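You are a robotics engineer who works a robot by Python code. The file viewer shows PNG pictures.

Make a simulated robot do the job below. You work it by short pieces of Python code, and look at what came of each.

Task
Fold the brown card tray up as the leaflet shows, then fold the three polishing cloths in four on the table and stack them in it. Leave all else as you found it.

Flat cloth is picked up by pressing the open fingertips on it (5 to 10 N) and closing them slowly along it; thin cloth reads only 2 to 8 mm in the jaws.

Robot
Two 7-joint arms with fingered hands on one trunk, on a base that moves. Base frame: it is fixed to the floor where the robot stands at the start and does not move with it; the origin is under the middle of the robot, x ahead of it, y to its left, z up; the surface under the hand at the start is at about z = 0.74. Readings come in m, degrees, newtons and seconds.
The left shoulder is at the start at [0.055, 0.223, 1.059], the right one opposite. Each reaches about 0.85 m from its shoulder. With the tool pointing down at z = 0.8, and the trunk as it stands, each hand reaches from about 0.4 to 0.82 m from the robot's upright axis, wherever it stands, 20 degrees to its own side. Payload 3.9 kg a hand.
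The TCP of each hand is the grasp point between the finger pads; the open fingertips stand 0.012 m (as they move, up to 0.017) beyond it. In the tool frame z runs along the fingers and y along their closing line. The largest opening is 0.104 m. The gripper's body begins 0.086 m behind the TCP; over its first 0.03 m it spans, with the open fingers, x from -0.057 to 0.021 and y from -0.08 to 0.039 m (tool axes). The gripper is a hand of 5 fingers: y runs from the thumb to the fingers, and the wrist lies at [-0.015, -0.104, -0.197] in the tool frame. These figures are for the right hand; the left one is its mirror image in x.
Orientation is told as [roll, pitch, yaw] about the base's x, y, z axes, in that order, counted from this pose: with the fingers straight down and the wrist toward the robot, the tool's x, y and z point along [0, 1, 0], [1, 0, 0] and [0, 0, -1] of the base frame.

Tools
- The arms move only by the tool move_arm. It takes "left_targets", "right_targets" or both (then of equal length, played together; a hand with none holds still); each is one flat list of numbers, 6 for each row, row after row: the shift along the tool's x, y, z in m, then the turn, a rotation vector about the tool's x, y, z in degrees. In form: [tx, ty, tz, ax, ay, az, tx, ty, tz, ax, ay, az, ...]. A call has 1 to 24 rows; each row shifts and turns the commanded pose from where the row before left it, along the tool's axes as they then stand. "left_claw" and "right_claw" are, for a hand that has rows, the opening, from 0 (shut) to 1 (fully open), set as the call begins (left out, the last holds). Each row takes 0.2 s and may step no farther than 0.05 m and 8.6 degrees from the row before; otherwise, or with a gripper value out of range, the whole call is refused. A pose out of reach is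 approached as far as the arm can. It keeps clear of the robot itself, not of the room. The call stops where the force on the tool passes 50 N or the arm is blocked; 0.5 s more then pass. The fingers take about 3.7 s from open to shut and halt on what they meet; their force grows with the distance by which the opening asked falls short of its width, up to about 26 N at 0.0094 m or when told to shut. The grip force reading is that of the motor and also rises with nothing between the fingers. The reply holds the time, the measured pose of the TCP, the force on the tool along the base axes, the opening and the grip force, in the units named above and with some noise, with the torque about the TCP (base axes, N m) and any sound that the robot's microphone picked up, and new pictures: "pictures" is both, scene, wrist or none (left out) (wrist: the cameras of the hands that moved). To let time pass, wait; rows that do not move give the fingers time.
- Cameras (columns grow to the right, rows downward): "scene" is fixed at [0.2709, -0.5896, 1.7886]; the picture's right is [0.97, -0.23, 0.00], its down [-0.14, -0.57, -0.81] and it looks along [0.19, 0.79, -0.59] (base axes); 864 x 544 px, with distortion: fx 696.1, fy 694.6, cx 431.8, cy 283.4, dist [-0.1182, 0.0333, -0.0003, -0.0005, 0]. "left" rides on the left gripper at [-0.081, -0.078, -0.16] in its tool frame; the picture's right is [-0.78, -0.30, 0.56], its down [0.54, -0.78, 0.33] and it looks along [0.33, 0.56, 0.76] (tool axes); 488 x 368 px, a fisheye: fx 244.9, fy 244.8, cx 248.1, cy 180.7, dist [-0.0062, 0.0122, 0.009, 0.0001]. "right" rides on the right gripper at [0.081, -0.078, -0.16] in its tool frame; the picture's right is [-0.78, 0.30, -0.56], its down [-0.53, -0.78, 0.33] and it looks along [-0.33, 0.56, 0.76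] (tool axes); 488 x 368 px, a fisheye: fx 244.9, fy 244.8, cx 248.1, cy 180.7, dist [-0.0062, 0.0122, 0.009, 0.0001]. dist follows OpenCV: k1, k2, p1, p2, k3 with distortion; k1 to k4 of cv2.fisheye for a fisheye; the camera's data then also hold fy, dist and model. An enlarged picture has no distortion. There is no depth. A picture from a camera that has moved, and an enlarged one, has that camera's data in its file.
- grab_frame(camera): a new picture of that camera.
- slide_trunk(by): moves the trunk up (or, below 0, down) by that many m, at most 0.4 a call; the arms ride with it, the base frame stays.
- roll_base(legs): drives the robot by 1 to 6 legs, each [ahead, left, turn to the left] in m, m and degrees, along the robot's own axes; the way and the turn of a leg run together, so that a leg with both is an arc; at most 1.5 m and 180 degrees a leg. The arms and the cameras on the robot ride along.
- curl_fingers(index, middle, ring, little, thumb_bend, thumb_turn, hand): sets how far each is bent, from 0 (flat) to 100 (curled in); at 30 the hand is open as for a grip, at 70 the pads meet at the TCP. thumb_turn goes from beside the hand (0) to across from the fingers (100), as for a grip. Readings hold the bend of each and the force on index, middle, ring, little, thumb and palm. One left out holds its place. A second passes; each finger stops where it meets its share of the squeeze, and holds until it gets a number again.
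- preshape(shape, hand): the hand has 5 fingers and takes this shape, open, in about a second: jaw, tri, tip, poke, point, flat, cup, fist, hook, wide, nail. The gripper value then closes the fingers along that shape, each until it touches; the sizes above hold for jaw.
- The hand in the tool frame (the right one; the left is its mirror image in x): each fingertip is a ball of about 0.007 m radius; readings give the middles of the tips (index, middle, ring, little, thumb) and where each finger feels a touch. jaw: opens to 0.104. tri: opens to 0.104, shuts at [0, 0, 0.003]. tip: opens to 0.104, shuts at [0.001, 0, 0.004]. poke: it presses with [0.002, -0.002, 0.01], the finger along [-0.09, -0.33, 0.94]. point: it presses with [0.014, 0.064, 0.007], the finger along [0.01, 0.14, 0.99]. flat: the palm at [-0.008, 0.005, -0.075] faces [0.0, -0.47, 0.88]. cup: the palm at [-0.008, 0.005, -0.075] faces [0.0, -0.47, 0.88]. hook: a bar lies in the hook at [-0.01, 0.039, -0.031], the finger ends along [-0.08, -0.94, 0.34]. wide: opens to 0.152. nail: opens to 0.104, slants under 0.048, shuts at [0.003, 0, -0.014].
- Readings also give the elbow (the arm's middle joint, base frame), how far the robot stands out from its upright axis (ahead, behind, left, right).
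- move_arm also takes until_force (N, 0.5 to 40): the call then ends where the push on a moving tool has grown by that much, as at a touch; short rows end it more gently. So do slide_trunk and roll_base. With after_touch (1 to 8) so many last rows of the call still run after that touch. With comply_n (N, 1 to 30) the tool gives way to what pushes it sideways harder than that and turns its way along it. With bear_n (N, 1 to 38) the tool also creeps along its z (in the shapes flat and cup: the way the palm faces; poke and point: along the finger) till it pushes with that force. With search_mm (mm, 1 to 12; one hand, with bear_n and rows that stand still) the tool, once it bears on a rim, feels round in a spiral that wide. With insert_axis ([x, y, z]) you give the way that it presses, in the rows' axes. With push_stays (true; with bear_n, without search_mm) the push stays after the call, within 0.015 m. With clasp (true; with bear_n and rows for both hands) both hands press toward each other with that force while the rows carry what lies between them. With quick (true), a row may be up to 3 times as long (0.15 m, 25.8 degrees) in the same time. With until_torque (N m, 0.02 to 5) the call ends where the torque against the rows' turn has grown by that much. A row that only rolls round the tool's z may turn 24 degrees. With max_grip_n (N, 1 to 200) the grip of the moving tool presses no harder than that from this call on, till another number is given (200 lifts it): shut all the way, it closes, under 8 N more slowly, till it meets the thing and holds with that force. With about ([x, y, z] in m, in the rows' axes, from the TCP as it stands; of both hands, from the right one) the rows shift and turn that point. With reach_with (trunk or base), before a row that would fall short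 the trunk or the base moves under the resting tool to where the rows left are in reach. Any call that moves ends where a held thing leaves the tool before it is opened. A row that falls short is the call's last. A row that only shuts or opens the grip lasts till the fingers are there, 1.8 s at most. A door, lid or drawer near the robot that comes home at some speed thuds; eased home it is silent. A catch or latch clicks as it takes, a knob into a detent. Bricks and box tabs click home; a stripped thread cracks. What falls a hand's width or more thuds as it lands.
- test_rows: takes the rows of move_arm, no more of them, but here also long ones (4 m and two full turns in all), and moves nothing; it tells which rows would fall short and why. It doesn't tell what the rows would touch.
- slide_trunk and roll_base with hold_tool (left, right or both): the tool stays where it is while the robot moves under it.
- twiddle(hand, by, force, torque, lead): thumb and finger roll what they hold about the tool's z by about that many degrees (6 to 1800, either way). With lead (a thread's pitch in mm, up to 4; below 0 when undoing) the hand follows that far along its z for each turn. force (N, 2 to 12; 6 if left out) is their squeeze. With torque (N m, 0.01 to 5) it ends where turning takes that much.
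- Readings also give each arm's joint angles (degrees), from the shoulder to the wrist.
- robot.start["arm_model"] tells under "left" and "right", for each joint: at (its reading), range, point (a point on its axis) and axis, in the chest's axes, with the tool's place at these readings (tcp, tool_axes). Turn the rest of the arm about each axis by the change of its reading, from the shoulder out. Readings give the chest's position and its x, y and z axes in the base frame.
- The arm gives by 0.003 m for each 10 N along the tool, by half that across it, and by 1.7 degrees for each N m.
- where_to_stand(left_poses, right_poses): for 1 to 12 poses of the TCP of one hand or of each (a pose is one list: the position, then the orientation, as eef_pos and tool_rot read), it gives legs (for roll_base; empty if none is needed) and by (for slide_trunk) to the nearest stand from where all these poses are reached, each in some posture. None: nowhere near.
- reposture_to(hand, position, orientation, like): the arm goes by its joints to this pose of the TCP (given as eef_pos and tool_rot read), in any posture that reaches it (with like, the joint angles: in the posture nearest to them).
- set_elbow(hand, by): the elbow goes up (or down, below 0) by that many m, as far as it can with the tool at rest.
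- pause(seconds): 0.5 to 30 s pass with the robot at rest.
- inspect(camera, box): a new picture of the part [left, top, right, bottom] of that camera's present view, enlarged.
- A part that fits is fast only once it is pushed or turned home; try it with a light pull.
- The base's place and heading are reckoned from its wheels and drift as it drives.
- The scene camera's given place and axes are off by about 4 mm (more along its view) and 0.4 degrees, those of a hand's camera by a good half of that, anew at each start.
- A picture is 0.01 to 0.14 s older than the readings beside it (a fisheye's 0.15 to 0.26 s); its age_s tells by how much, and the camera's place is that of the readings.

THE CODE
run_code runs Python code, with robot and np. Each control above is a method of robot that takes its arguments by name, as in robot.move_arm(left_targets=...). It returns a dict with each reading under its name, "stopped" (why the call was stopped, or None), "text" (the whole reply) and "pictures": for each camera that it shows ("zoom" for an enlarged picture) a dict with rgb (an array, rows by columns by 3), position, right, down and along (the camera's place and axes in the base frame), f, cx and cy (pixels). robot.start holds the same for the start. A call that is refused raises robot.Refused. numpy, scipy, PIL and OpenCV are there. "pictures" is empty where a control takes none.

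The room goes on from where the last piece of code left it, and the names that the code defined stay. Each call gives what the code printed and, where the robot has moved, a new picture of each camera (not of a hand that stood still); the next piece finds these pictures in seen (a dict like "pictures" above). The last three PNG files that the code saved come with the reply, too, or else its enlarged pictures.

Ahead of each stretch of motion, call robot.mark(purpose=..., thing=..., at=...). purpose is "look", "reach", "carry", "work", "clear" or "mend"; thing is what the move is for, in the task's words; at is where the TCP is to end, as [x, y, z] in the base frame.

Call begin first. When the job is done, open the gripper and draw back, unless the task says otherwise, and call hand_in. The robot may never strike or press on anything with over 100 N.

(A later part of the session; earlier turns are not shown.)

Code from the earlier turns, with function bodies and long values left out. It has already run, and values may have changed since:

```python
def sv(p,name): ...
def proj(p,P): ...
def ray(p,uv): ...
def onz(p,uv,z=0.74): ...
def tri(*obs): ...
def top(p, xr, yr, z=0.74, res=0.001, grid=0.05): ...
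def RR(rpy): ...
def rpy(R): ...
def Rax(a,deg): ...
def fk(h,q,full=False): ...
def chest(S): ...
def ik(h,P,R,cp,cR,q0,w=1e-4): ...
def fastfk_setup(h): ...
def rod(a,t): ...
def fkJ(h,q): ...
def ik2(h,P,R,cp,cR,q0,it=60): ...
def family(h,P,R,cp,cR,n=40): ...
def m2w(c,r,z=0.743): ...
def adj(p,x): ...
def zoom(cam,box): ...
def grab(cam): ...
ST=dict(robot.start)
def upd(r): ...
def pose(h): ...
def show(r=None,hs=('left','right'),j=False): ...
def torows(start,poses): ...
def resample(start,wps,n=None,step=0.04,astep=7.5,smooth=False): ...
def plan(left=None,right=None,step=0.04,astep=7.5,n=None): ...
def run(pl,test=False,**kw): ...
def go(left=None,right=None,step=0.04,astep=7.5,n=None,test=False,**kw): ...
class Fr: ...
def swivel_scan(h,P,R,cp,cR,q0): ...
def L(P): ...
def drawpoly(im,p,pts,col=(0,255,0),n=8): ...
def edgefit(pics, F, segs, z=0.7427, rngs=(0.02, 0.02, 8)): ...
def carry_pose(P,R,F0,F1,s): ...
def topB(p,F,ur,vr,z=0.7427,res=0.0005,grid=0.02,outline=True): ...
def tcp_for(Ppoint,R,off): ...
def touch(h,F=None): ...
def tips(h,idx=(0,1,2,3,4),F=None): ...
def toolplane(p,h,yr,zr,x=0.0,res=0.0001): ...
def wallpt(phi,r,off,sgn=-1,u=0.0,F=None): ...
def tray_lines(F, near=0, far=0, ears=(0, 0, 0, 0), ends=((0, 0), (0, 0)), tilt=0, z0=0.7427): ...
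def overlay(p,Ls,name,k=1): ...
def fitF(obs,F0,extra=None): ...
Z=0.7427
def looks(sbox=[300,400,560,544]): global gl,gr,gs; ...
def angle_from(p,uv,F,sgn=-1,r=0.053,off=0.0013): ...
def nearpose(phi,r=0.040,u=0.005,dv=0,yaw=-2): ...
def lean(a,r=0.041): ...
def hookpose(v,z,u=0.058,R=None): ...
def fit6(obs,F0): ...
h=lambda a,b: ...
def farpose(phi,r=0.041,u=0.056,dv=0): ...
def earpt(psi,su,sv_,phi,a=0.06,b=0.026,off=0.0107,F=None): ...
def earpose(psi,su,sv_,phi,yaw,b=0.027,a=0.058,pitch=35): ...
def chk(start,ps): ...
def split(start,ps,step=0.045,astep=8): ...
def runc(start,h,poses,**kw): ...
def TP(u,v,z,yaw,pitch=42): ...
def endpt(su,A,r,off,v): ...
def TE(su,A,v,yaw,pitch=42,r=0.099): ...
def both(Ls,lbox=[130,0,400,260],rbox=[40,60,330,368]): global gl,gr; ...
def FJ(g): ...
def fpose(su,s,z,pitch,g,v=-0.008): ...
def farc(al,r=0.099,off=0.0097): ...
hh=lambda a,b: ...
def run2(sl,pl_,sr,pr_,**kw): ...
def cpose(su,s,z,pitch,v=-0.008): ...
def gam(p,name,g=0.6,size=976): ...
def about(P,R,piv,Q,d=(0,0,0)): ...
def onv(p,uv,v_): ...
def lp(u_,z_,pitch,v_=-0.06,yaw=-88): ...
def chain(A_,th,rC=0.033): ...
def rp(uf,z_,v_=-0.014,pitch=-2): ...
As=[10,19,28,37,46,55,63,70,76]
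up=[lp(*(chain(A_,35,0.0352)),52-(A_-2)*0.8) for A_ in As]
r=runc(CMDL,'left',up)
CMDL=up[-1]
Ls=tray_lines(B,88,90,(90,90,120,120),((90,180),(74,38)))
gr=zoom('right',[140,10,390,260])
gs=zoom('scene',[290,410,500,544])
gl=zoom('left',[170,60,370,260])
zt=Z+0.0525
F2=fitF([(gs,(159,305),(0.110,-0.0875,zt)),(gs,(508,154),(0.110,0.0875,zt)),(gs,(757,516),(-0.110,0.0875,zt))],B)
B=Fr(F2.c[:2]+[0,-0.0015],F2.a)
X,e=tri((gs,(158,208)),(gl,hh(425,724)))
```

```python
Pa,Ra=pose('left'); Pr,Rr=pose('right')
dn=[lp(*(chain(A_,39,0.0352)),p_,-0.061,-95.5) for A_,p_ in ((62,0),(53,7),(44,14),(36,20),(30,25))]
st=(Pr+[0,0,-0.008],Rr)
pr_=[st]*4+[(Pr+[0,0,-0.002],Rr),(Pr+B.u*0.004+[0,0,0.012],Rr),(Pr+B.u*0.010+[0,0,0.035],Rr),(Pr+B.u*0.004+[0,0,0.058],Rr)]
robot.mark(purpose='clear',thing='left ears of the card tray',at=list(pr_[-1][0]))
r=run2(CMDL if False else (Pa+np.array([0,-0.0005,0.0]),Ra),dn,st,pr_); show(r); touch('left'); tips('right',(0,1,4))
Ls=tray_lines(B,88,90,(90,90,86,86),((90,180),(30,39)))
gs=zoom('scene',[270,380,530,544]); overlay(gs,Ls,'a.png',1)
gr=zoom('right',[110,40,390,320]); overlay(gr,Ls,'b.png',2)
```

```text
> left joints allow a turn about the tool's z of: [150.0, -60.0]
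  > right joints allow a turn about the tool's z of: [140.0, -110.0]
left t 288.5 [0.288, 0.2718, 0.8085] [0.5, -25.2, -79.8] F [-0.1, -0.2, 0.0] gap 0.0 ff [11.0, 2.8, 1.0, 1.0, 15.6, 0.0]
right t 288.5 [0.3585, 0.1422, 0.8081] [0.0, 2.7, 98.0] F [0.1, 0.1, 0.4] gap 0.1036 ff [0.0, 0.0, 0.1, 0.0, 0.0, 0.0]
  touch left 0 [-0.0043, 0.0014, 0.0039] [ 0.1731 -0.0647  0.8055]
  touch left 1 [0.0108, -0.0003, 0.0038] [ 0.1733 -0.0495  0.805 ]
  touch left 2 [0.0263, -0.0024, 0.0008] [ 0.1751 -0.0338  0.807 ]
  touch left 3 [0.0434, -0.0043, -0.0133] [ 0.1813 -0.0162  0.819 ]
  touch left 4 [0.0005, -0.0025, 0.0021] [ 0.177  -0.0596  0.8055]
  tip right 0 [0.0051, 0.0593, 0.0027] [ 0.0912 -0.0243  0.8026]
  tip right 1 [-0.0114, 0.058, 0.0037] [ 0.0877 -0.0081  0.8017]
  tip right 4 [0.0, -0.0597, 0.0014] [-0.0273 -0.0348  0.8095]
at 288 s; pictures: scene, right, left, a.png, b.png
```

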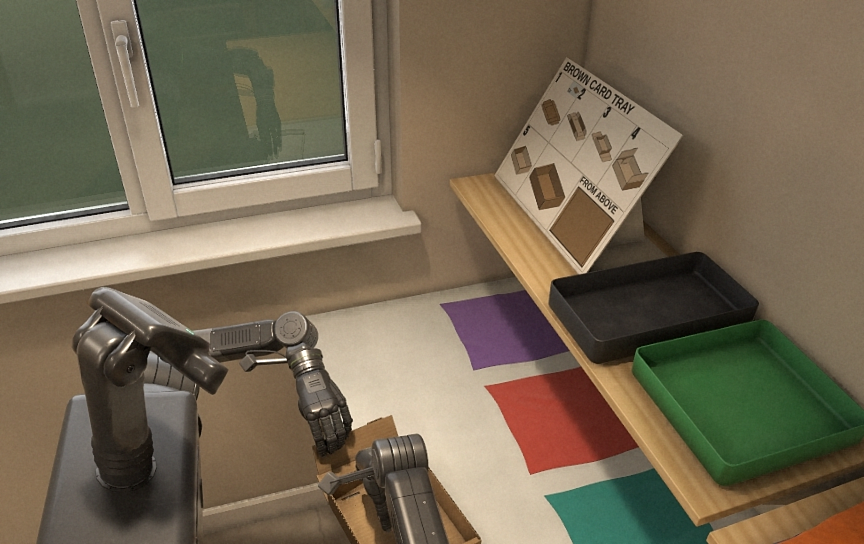

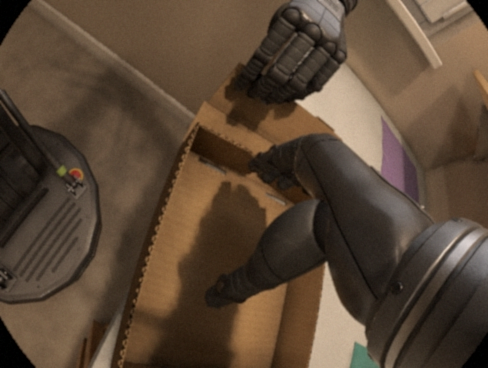

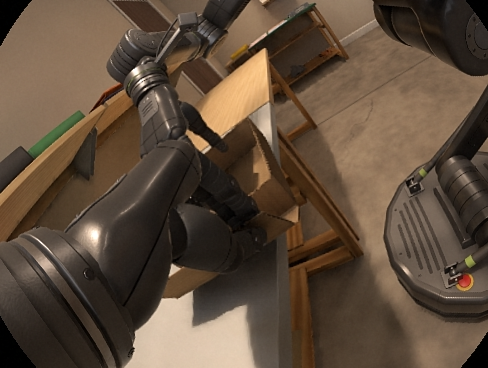

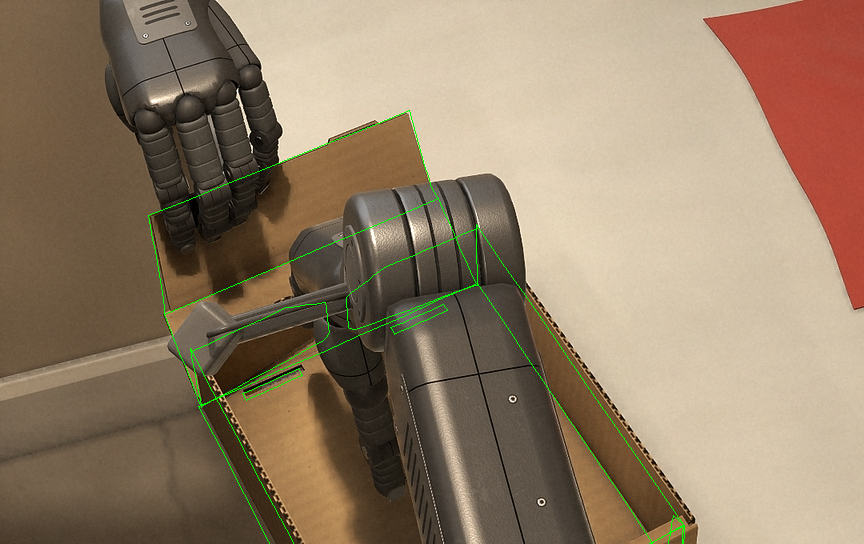

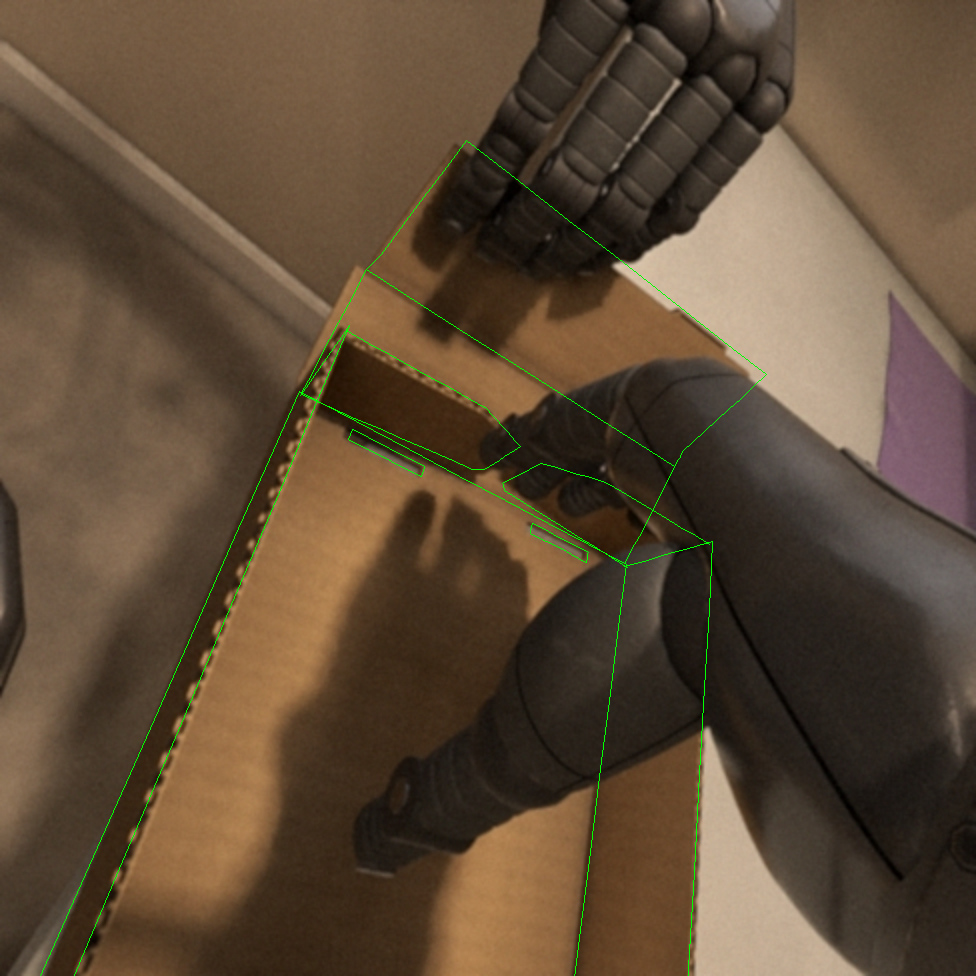

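```python
Pa,Ra=pose('left'); Pr,Rr=pose('right')
G=0.4
wl=[(Pa-Ra[:,2]*0.006,Ra),(Pa-Ra[:,2]*0.045,Ra),fpose(1,-0.075,0.116,30,G,-0.04),fpose(1,-0.095,0.095,36,G,-0.015),fpose(1,-0.092,0.066,40,G,-0.003)]
pl_=[wl[0],wl[0]]+resample(wl[0],wl[1:],9)
wr=[fpose(-1,0.16,0.068,-4,0.85,-0.018),fpose(-1,0.066,0.066,-5,0.7,-0.004),fpose(-1,0.0615,0.045,-5,0.7,-0.003),fpose(-1,0.0615,0.0115,-5,0.7,-0.003)]
pr_=resample((Pr,Rr),wr[:2],7)+resample(wr[1],wr[2:],4)
print(robot.test_rows(left_targets=torows((Pa,Ra),pl_),right_targets=torows((Pr,Rr),pr_))['text'])
robot.mark(purpose='reach',thing='left end flap of the card tray',at=list(pl_[-1][0]))
r=run2((Pa,Ra),pl_,(Pr,Rr),pr_,left_claw=G,right_claw=0.7,max_grip_n=200); CMDL=pl_[-1]; show(r); tips('left',(0,1,4))
r=upd(robot.move_arm(right_targets=[0]*6*5,bear_n=19,push_stays=True)); show(r); touch('right')
gs=zoom('scene',[270,380,530,544]); overlay(gs,Ls,'a.png',1)
gr=zoom('right',[130,0,400,270]); overlay(gr,Ls,'b.png',2)
gl=zoom('left',[190,60,420,290]); overlay(gl,Ls,'c.png',2)
```

```text
every row is in reach
left fingertips at the last pose, as now bent (base frame): [[0.326, 0.329, 0.794], [0.34, 0.334, 0.794], [0.355, 0.341, 0.796], [0.368, 0.356, 0.804], [0.326, 0.341, 0.787]]
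right fingertips at the last pose, as now bent (base frame): [[0.394, 0.083, 0.754], [0.411, 0.087, 0.753], [0.426, 0.092, 0.756], [0.442, 0.095, 0.775], [0.432, -0.029, 0.766]]
  > left joints allow a turn about the tool's z of: [120.0, -80.0]
  > right joints allow a turn about the tool's z of: [180.0, -150.0]
left t 291.9 [0.3281, 0.3376, 0.7929] [-0.5, -39.7, -74.4] F [0.0, -0.1, -0.5] gap 0.0413 ff [0.0, 0.0, 0.0, 0.0, 0.0, 0.0]
right t 291.9 [0.415, 0.0281, 0.7625] [0.1, 5.1, 105.5] F [-0.1, 0.2, 0.5] gap 0.0723 ff [0.1, 0.0, 0.0, 0.1, 0.0, 0.0]
  tip left 0 [-0.006, 0.0275, 0.0042] [ 0.2045 -0.01    0.8073]
  tip left 1 [0.0114, 0.0259, 0.0028] [0.2065 0.0074 0.8072]
  tip left 4 [-0.0001, -0.0294, 0.0032] [ 0.2489 -0.0041  0.7717]
  > right joints allow a turn about the tool's z of: [180.0, -150.0]
left t 293.4 [0.3269, 0.337, 0.7934] [-0.4, -39.7, -74.5] F [-0.1, -0.3, -0.2] gap 0.0413 ff [0.1, 0.0, 0.0, 0.0, 0.0, 0.1]
right t 293.4 [0.4155, 0.0293, 0.7575] [-0.2, 3.4, 105.4] F [0.0, -4.2, 19.5] gap 0.0726 ff [11.4, 8.2, 0.0, 0.0, 0.1, 0.0]
  touch right 0 [0.0093, 0.0463, 0.0119] [-0.0466 -0.0114  0.7428]
  touch right 1 [-0.0079, 0.0416, 0.0123] [-0.0514  0.0058  0.7428]
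at 293 s; pictures: scene, right, left, a.png, b.png, c.png
```

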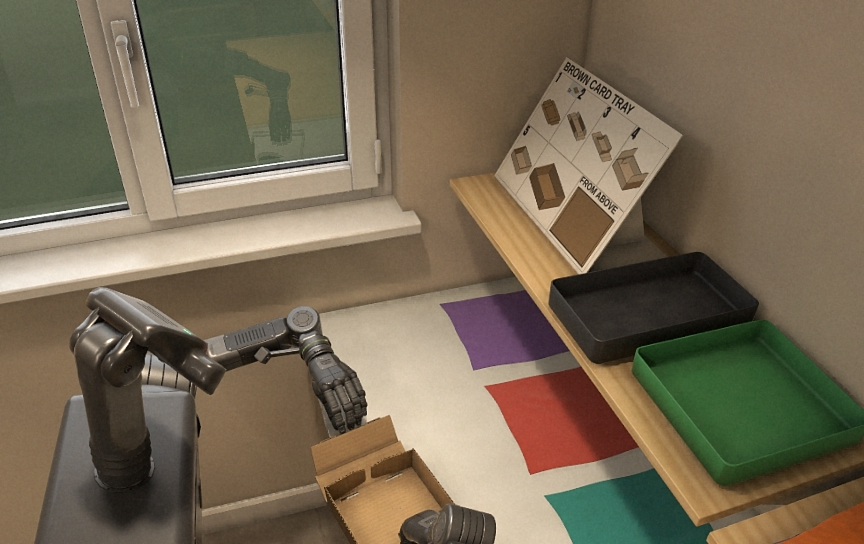

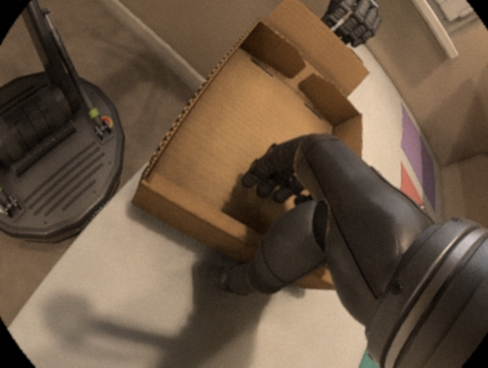

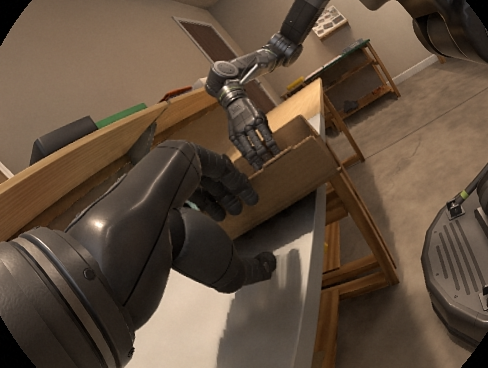

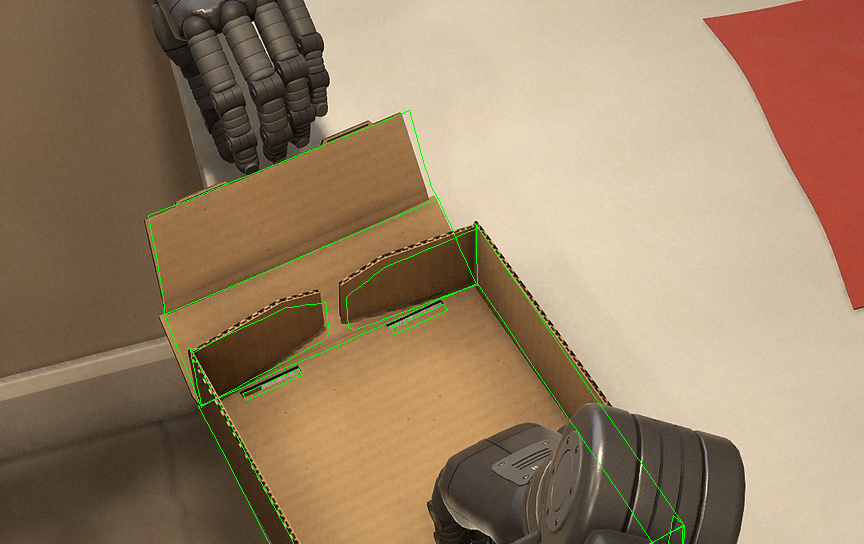

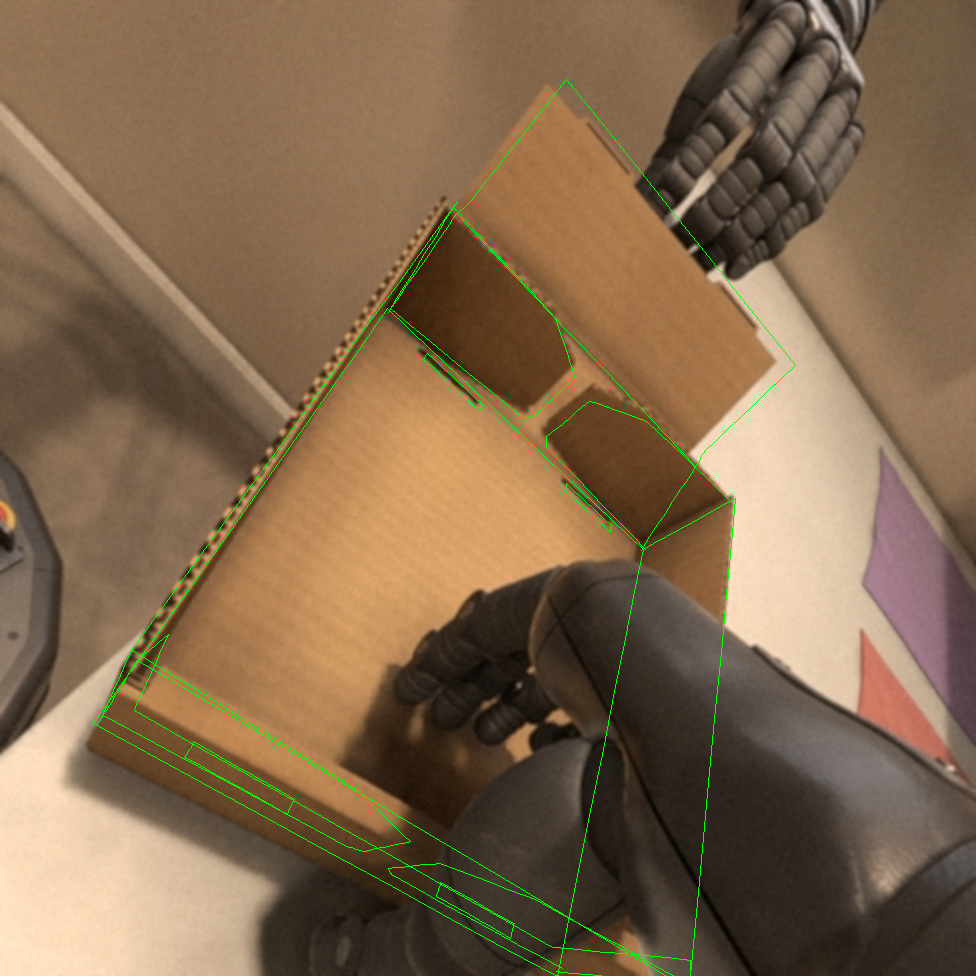

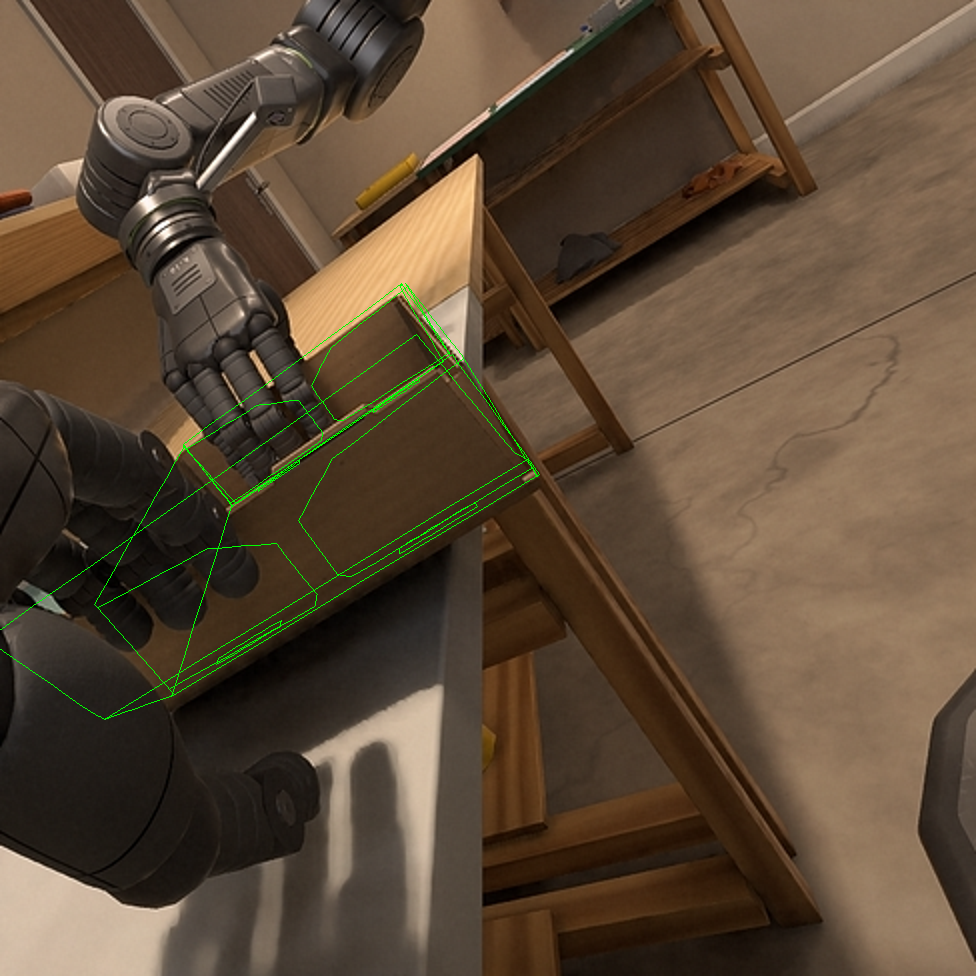

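```python
pl_=[fpose(1,s_,z_,p_,G,-0.003) for s_,z_,p_ in [(-0.077,0.061,43),(-0.062,0.064,47),(-0.046,0.069,51),(-0.030,0.074,54),(-0.014,0.079,56),(0.002,0.082,56),(0.013,0.083,56),(0.019,0.083,55)]]
print(robot.test_rows(left_targets=torows(CMDL,pl_))['text'])
robot.mark(purpose='work',thing='left end wall of the card tray',at=list(pl_[-1][0]))
r=runc(CMDL,'left',pl_); CMDL=pl_[-1]; show(r); touch('left'); tips('left',(0,1,4))
Ls=tray_lines(B,88,90,(90,90,90,90),((90,180),(86,62)))
gs=zoom('scene',[270,380,530,544]); overlay(gs,Ls,'a.png',1)
gr=zoom('right',[180,0,400,220]); overlay(gr,Ls,'b.png',2)
```

```text
every row is in reach
left fingertips at the last pose, as now bent (base frame): [[0.358, 0.205, 0.825], [0.374, 0.211, 0.824], [0.389, 0.217, 0.827], [0.402, 0.229, 0.835], [0.355, 0.239, 0.779]]
  > left joints allow a turn about the tool's z of: [130.0, -70.0]
left t 295.5 [0.3577, 0.2256, 0.8049] [-0.2, -55.0, -74.7] F [-0.8, 1.6, 0.5] gap 0.0423 ff [0.0, 1.2, 0.0, 0.2, 0.5, 0.0]
right t 295.5 [0.4156, 0.0286, 0.7572] [-0.5, 3.6, 105.4] F [-0.5, -5.0, 18.9] gap 0.0725 ff [4.3, 14.4, 0.0, 0.0, 0.0, 0.0]
  touch left 1 [0.0146, 0.0271, 0.0121] [0.0869 0.009  0.8201]
  touch left 4 [0.0, -0.0245, 0.0082] [ 0.1198 -0.0054  0.7801]
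  tip left 0 [-0.006, 0.0275, 0.0042] [ 0.0933 -0.0115  0.825 ]
  tip left 1 [0.011, 0.0292, 0.0038] [0.0925 0.0055 0.8266]
  tip left 4 [-0.0001, -0.0294, 0.0032] [ 0.1267 -0.0055  0.779 ]
at 296 s; pictures: scene, left, a.png, b.png
```

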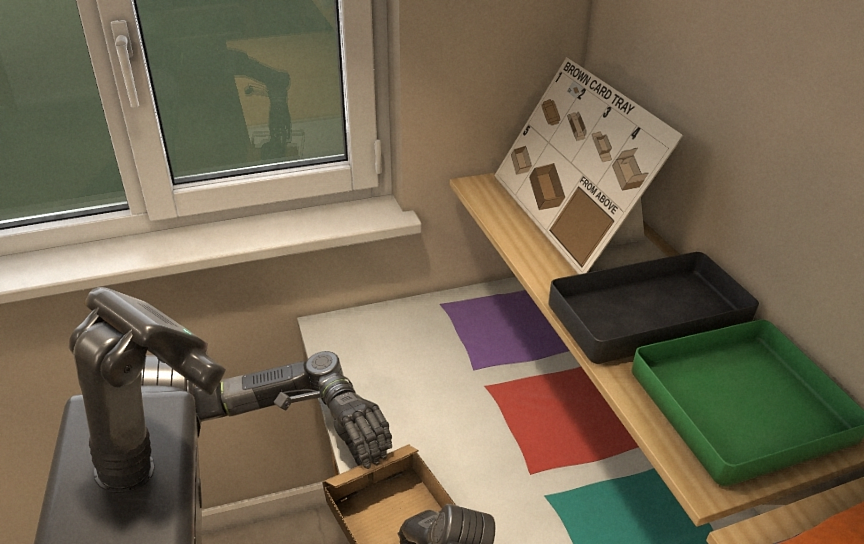

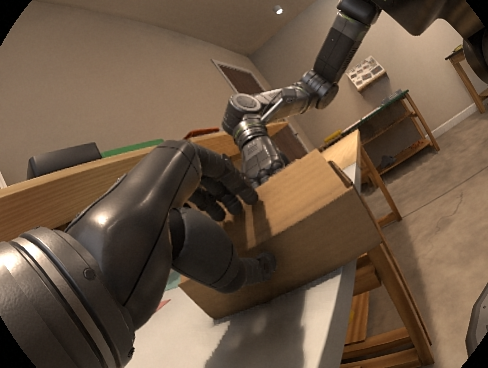

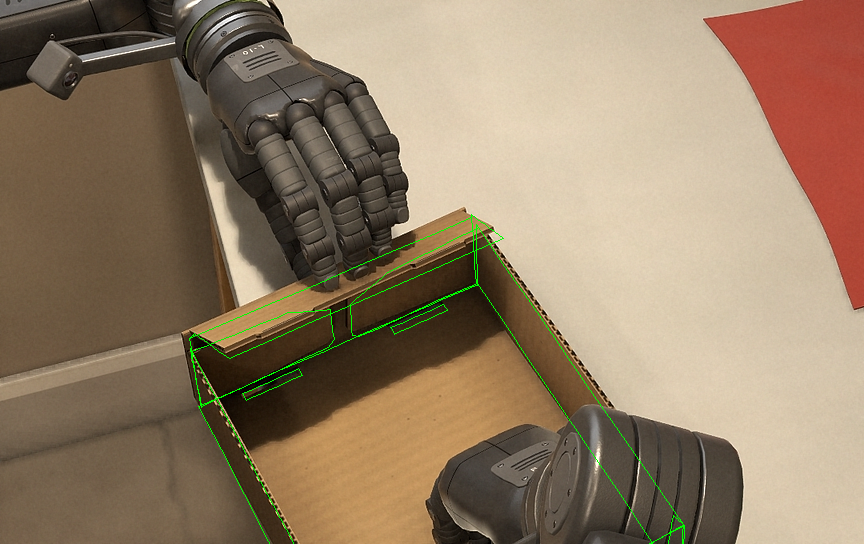

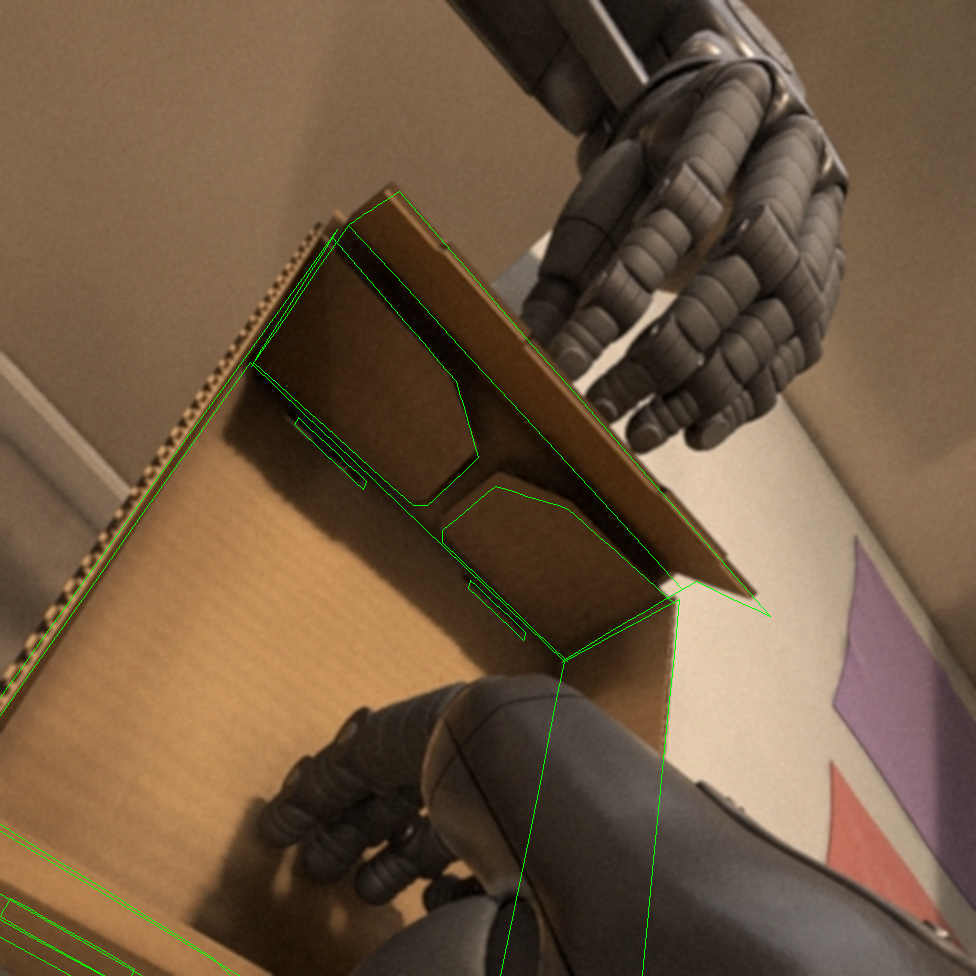

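```python
pl_=[fpose(1,s_,z_,p_,G,-0.003) for s_,z_,p_ in [(0.027,0.078,47),(0.033,0.0715,39),(0.0375,0.0655,31),(0.041,0.058,23),(0.043,0.051,15),(0.042,0.045,8)]]
robot.mark(purpose='work',thing='left inner wall of the card tray',at=list(fpose(1,0.033,0.028,-5,G,-0.003)[0]))
r=runc(CMDL,'left',pl_); CMDL=pl_[-1]; show(r,('left',)); touch('left')
if not r['stopped'] and np.linalg.norm(ST['left_force'])<9:
    pl_=[fpose(1,s_,z_,p_,G,-0.003) for s_,z_,p_ in [(0.040,0.039,3),(0.037,0.033,-1),(0.033,0.028,-5)]]
    r=runc(CMDL,'left',pl_); CMDL=pl_[-1]; show(r); touch('left'); tips('left',(0,1,4))
Ls=tray_lines(B,88,90,(90,90,90,90),((90,180),(88,145)))
gs=zoom('scene',[270,380,530,544]); overlay(gs,Ls,'a.png',1)
gr=zoom('right',[180,0,400,220]); overlay(gr,Ls,'b.png',2)
```

```text
> left joints allow a turn about the tool's z of: [180.0, -50.0]
left t 297.7 [0.3617, 0.2104, 0.7893] [-0.1, -7.8, -74.7] F [0.4, -0.6, 3.1] gap 0.0415 ff [0.0, 3.3, 0.0, 0.0, 0.0, 0.1]
  touch left 1 [0.0098, 0.0255, 0.0122] [0.0698 0.004  0.7807]
  > left joints allow a turn about the tool's z of: [180.0, -50.0]
left t 298.8 [0.36, 0.2182, 0.7788] [0.4, 5.1, -74.3] F [0.2, -2.4, 3.6] gap 0.0415 ff [1.1, 3.1, 0.0, 0.0, 0.0, 0.0]
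right t 298.8 [0.4162, 0.0282, 0.7575] [-0.5, 3.3, 105.4] F [0.1, -3.6, 19.2] gap 0.0766 ff [4.5, 14.9, 0.0, 0.0, 0.0, 0.1]
  touch left 0 [-0.0061, 0.0239, 0.0085] [ 0.0817 -0.0111  0.7682]
  touch left 1 [0.0088, 0.0275, 0.0129] [0.0785 0.0038 0.7636]
  tip left 0 [-0.006, 0.0275, 0.0042] [ 0.0777 -0.0111  0.7721]
  tip left 1 [0.0106, 0.0283, 0.0045] [0.077  0.0055 0.7719]
  tip left 4 [0.0007, -0.0284, 0.0028] [ 0.1333 -0.0045  0.7785]
at 299 s; pictures: scene, right, left, a.png, b.png
```

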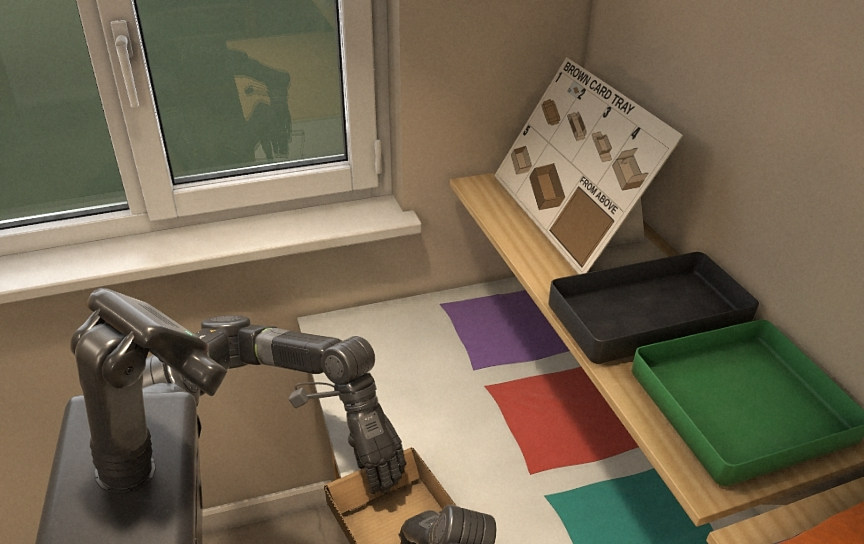

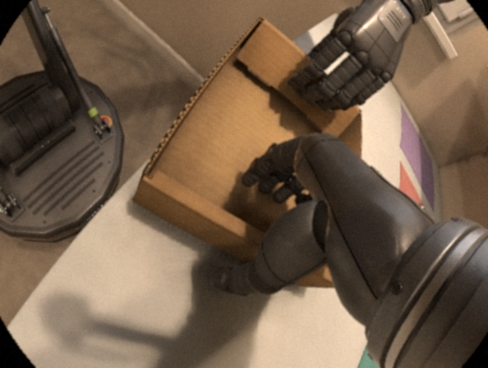

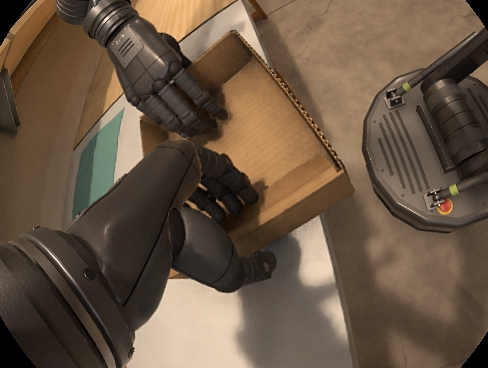

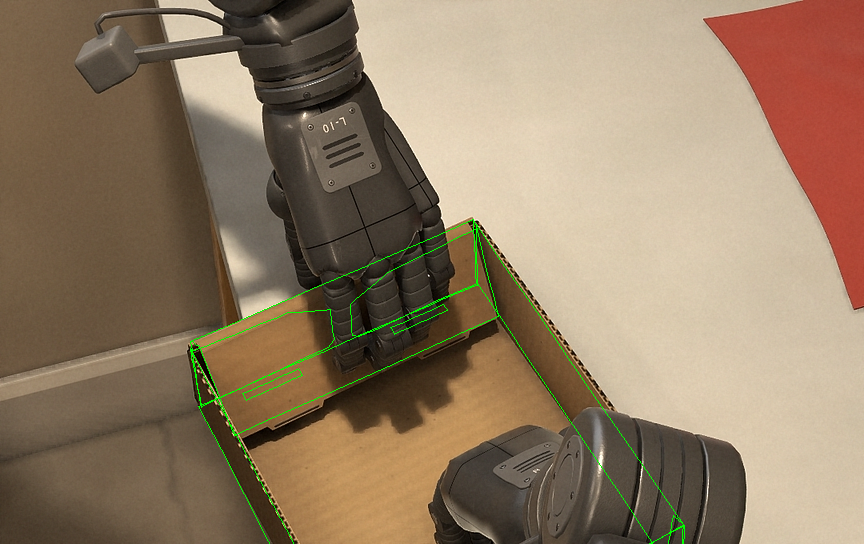

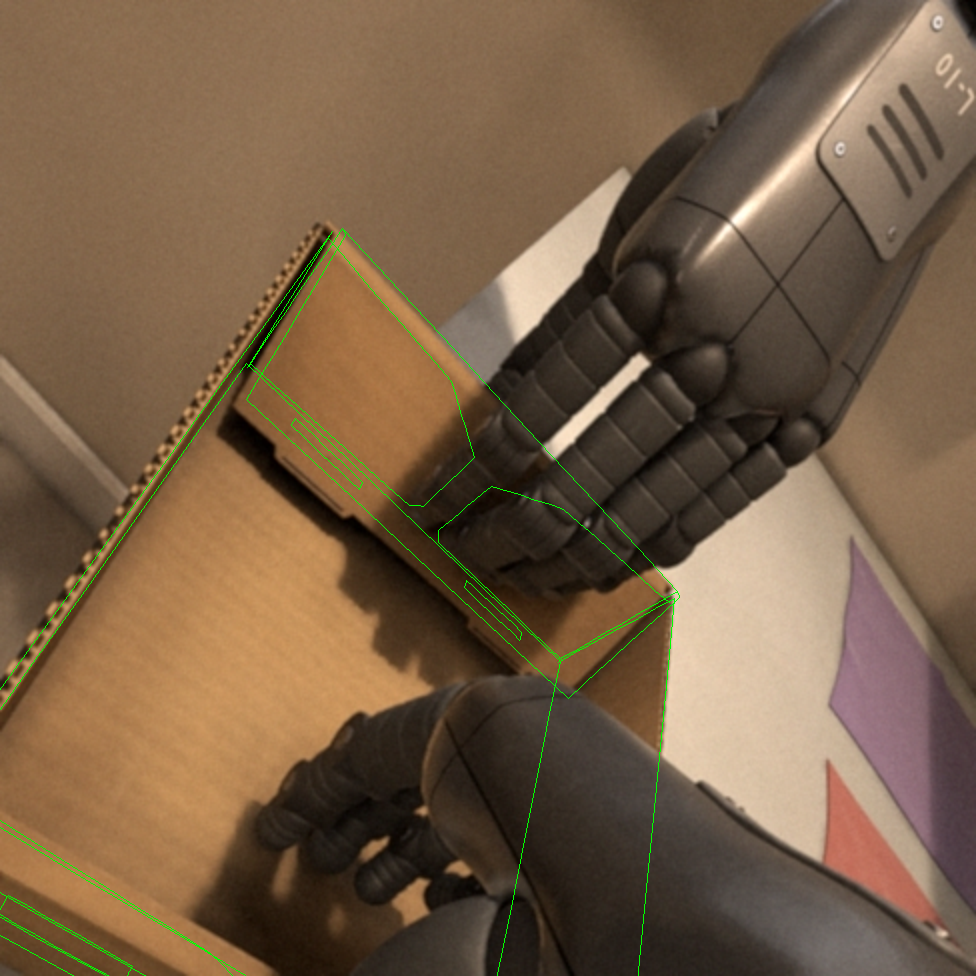

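```python
pl_=[cpose(1,s_,z_,p_,-0.003) for s_,z_,p_ in [(0.004,0.032,-5),(0.003,0.030,-5),(0.002,0.028,-5),(0.002,0.027,-5),(0.002,0.026,-5)]+[(0.002,0.025,-5)]*4+[(0.001,0.025,-5),(0.0,0.025,-5)]]
robot.mark(purpose='work',thing='left inner wall of the card tray',at=list(cpose(1,-0.005,0.025,-5,-0.003)[0]))
r=runc(CMDL,'left',pl_,left_claw=0.0); CMDL=pl_[-1]; show(r); touch('left'); tips('left',(0,1,4)); print(ST['left_gripper_force'])
gr=zoom('right',[220,50,350,180]); overlay(gr,Ls,'b.png',2)
```

```text
> left joints allow a turn about the tool's z of: [180.0, -50.0]
left t 301.6 [0.359, 0.2239, 0.7684] [0.3, 5.1, -74.4] F [1.0, -2.2, 0.7] gap 0.025 ff [3.7, 2.0, 0.4, 0.1, 3.8, 0.1]
right t 301.6 [0.4153, 0.0302, 0.7565] [-0.3, 3.1, 105.5] F [-1.4, 0.0, 20.7] gap 0.0694 ff [13.1, 7.2, 0.0, 0.1, 0.0, 0.0]
  touch left 0 [-0.0063, 0.0221, 0.0059] [ 0.089  -0.0109  0.7605]
  touch left 1 [0.0104, 0.0219, 0.0063] [0.0892 0.0058 0.7602]
  touch left 2 [0.0267, 0.0198, 0.0026] [0.091  0.0221 0.7642]
  touch left 4 [0.0002, -0.0016, 0.0007] [ 0.1121 -0.0044  0.7678]
  tip left 0 [-0.0066, 0.0273, 0.0042] [ 0.0837 -0.0112  0.7618]
  tip left 1 [0.0104, 0.0273, 0.0043] [0.0837 0.0058 0.7617]
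  tip left 4 [-0.0002, -0.0074, 0.002] [ 0.118  -0.0048  0.7671]
8.6
at 302 s; pictures: scene, right, left, b.png
```

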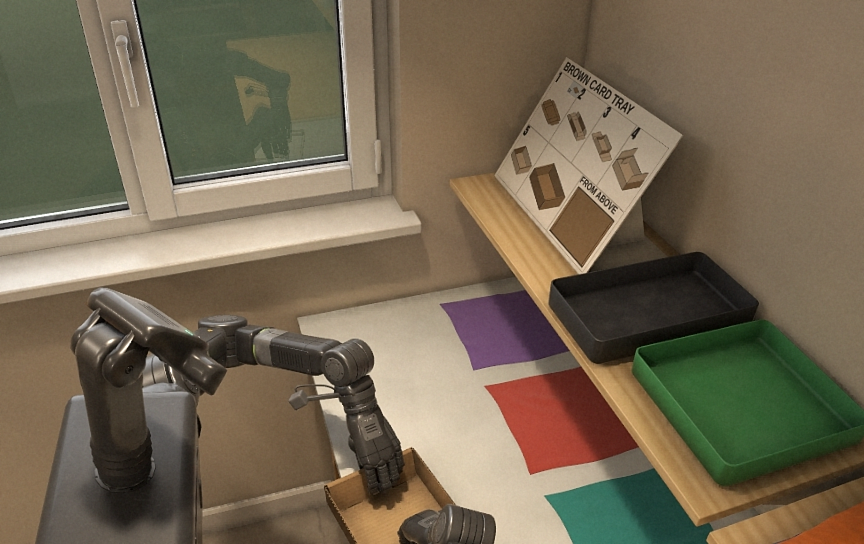

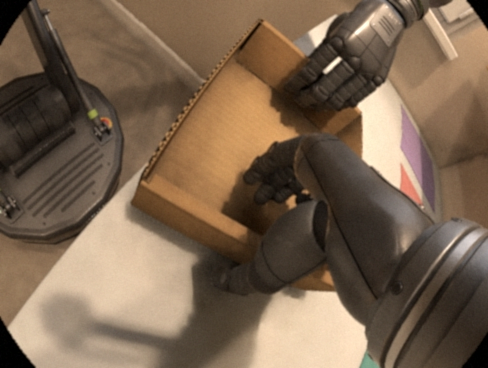

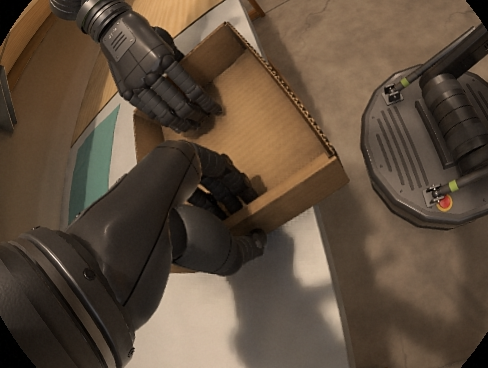

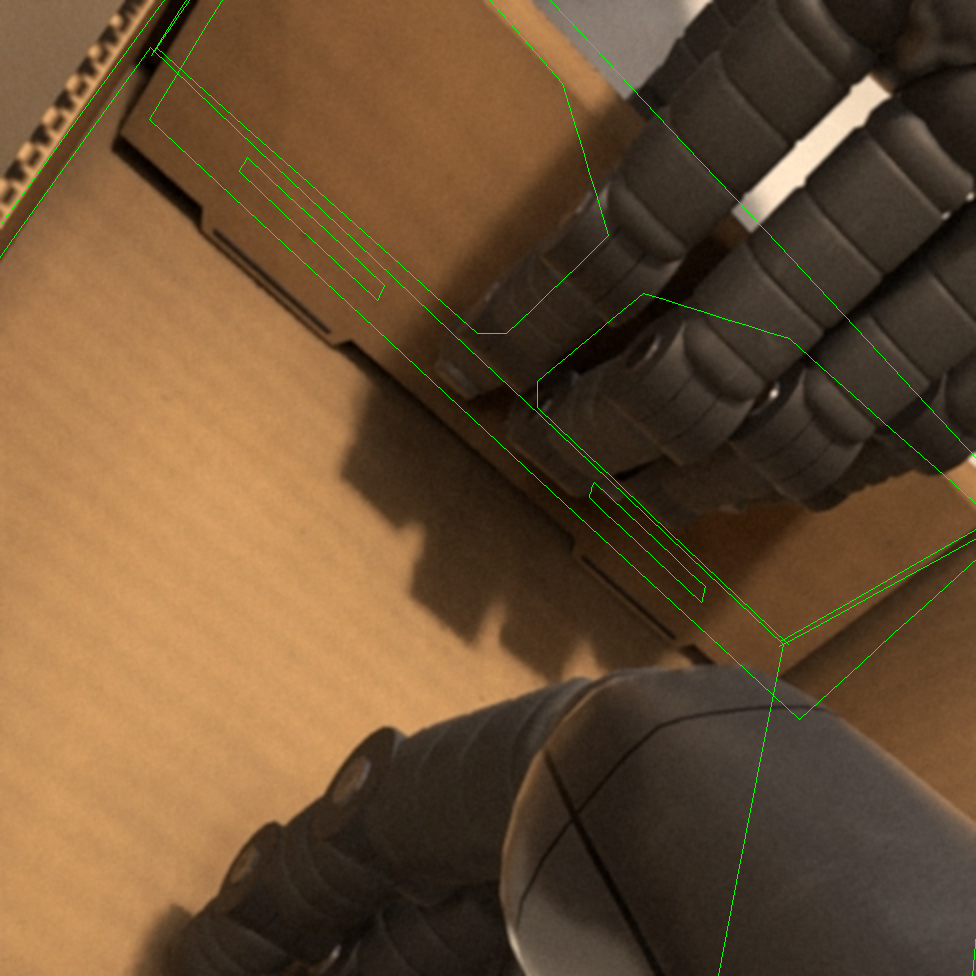

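```python
pl_=[cpose(1,s_,0.025,-5,-0.003) for s_ in (0,0,0,-0.0005,-0.001,-0.002,-0.003,-0.004,-0.005,-0.0055,-0.0055,-0.0055)]
r=runc(CMDL,'left',pl_,left_claw=0.0); CMDL=pl_[-1]; show(r); touch('left'); tips('left',(0,1,4)); print(ST['left_gripper_force'])
gr=zoom('right',[220,50,350,180]); gam(gr,'b.png',0.7)
```

```text
> left joints allow a turn about the tool's z of: [180.0, -50.0]
left t 304.5 [0.3573, 0.2276, 0.7682] [-0.2, 4.7, -74.7] F [2.2, -6.8, 0.4] gap 0.0238 ff [13.6, 7.2, 3.7, 0.1, 17.8, 0.0]
right t 304.5 [0.4155, 0.0305, 0.7569] [-0.6, 3.0, 105.6] F [-1.2, 2.6, 17.7] gap 0.0748 ff [0.8, 16.7, 0.1, 0.0, 0.0, 0.0]
  touch left 0 [-0.0052, 0.0221, 0.0055] [ 0.0929 -0.0106  0.7609]
  touch left 1 [0.0096, 0.0226, 0.0077] [0.0926 0.0042 0.7586]
  touch left 2 [0.0263, 0.0202, 0.0021] [0.0945 0.021  0.7644]
  touch left 4 [0.0, 0.0, 0.0006] [ 0.1146 -0.0053  0.7676]
  tip left 0 [-0.006, 0.0261, 0.0037] [ 0.0888 -0.0114  0.7624]
  tip left 1 [0.0113, 0.0264, 0.0026] [0.0884 0.0059 0.7634]
  tip left 4 [-0.0007, -0.005, 0.0013] [ 0.1196 -0.0059  0.7673]
26.3
at 305 s; pictures: scene, right, left, b.png
```

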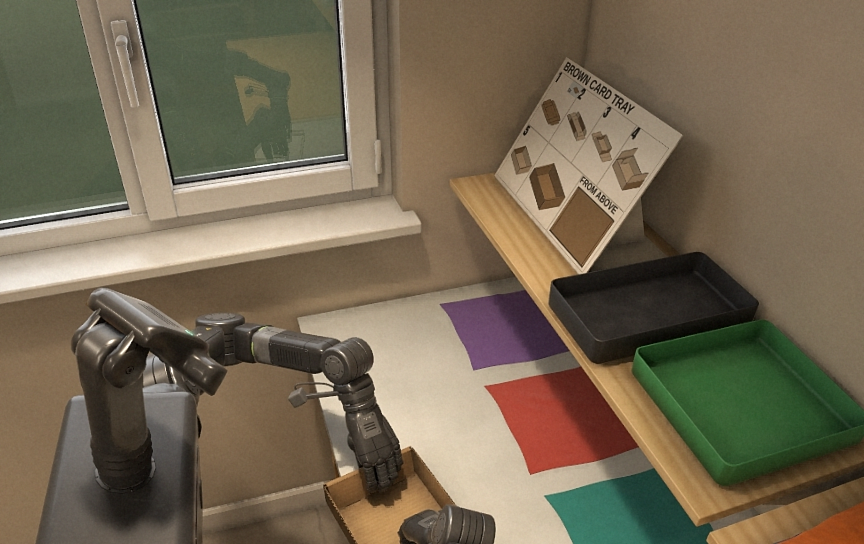

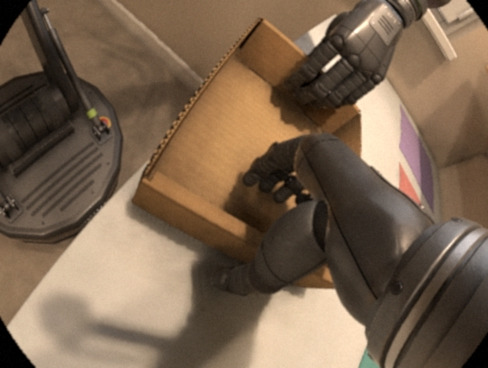

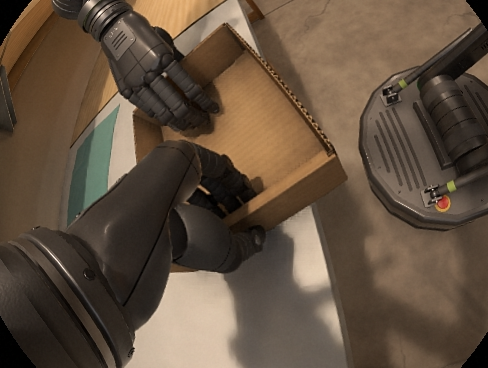

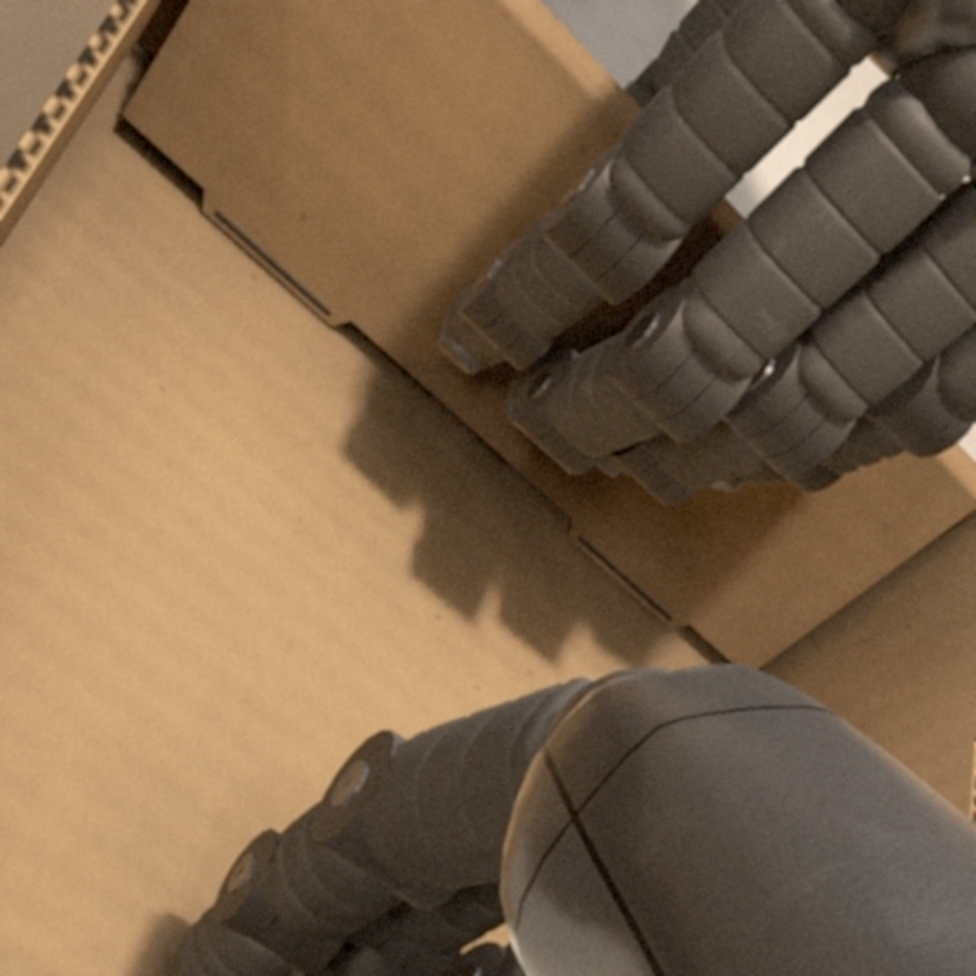

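```python
pl_=[cpose(1,s_,z_,p_,-0.003) for s_,z_,p_ in [(-0.0055,0.0253,-2),(-0.0055,0.0256,1),(-0.0055,0.026,4),(-0.0055,0.026,6),(-0.0055,0.026,6),(-0.0055,0.026,6)]]
r=runc(CMDL,'left',pl_); CMDL=pl_[-1]; show(r); touch('left'); tips('left',(0,1,4)); print(ST['left_gripper_force'])
gr=zoom('right',[220,50,350,180]); gam(gr,'b.png',0.7)
```

```text
> left joints allow a turn about the tool's z of: [180.0, -60.0]
left t 306.3 [0.3568, 0.2298, 0.7664] [-0.3, -5.6, -74.9] F [0.4, -3.9, -4.4] gap 0.0162 ff [10.3, 4.5, 3.0, 1.0, 15.0, 0.0]
right t 306.3 [0.4156, 0.0322, 0.7572] [-0.7, 3.0, 105.5] F [-1.3, 5.7, 17.3] gap 0.0725 ff [0.8, 16.4, 0.1, 0.0, 0.1, 0.1]
  touch left 0 [-0.0061, 0.0145, 0.0033] [ 0.1021 -0.0114  0.7646]
  touch left 1 [0.0115, 0.015, 0.0031] [0.1014 0.0062 0.7647]
  touch left 2 [0.0274, 0.0148, -0.0004] [0.1019 0.0221 0.7681]
  touch left 3 [0.042, 0.0151, -0.0131] [0.1027 0.0368 0.7807]
  touch left 4 [-0.0006, 0.0053, -0.0004] [ 0.1115 -0.0058  0.7673]
  tip left 0 [-0.006, 0.0198, 0.0032] [ 0.0968 -0.0113  0.7652]
  tip left 1 [0.0115, 0.0202, 0.0023] [0.0963 0.0062 0.766 ]
  tip left 4 [0.0, 0.0007, 0.0006] [ 0.116  -0.0052  0.7659]
25.9
at 306 s; pictures: scene, left, b.png
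```

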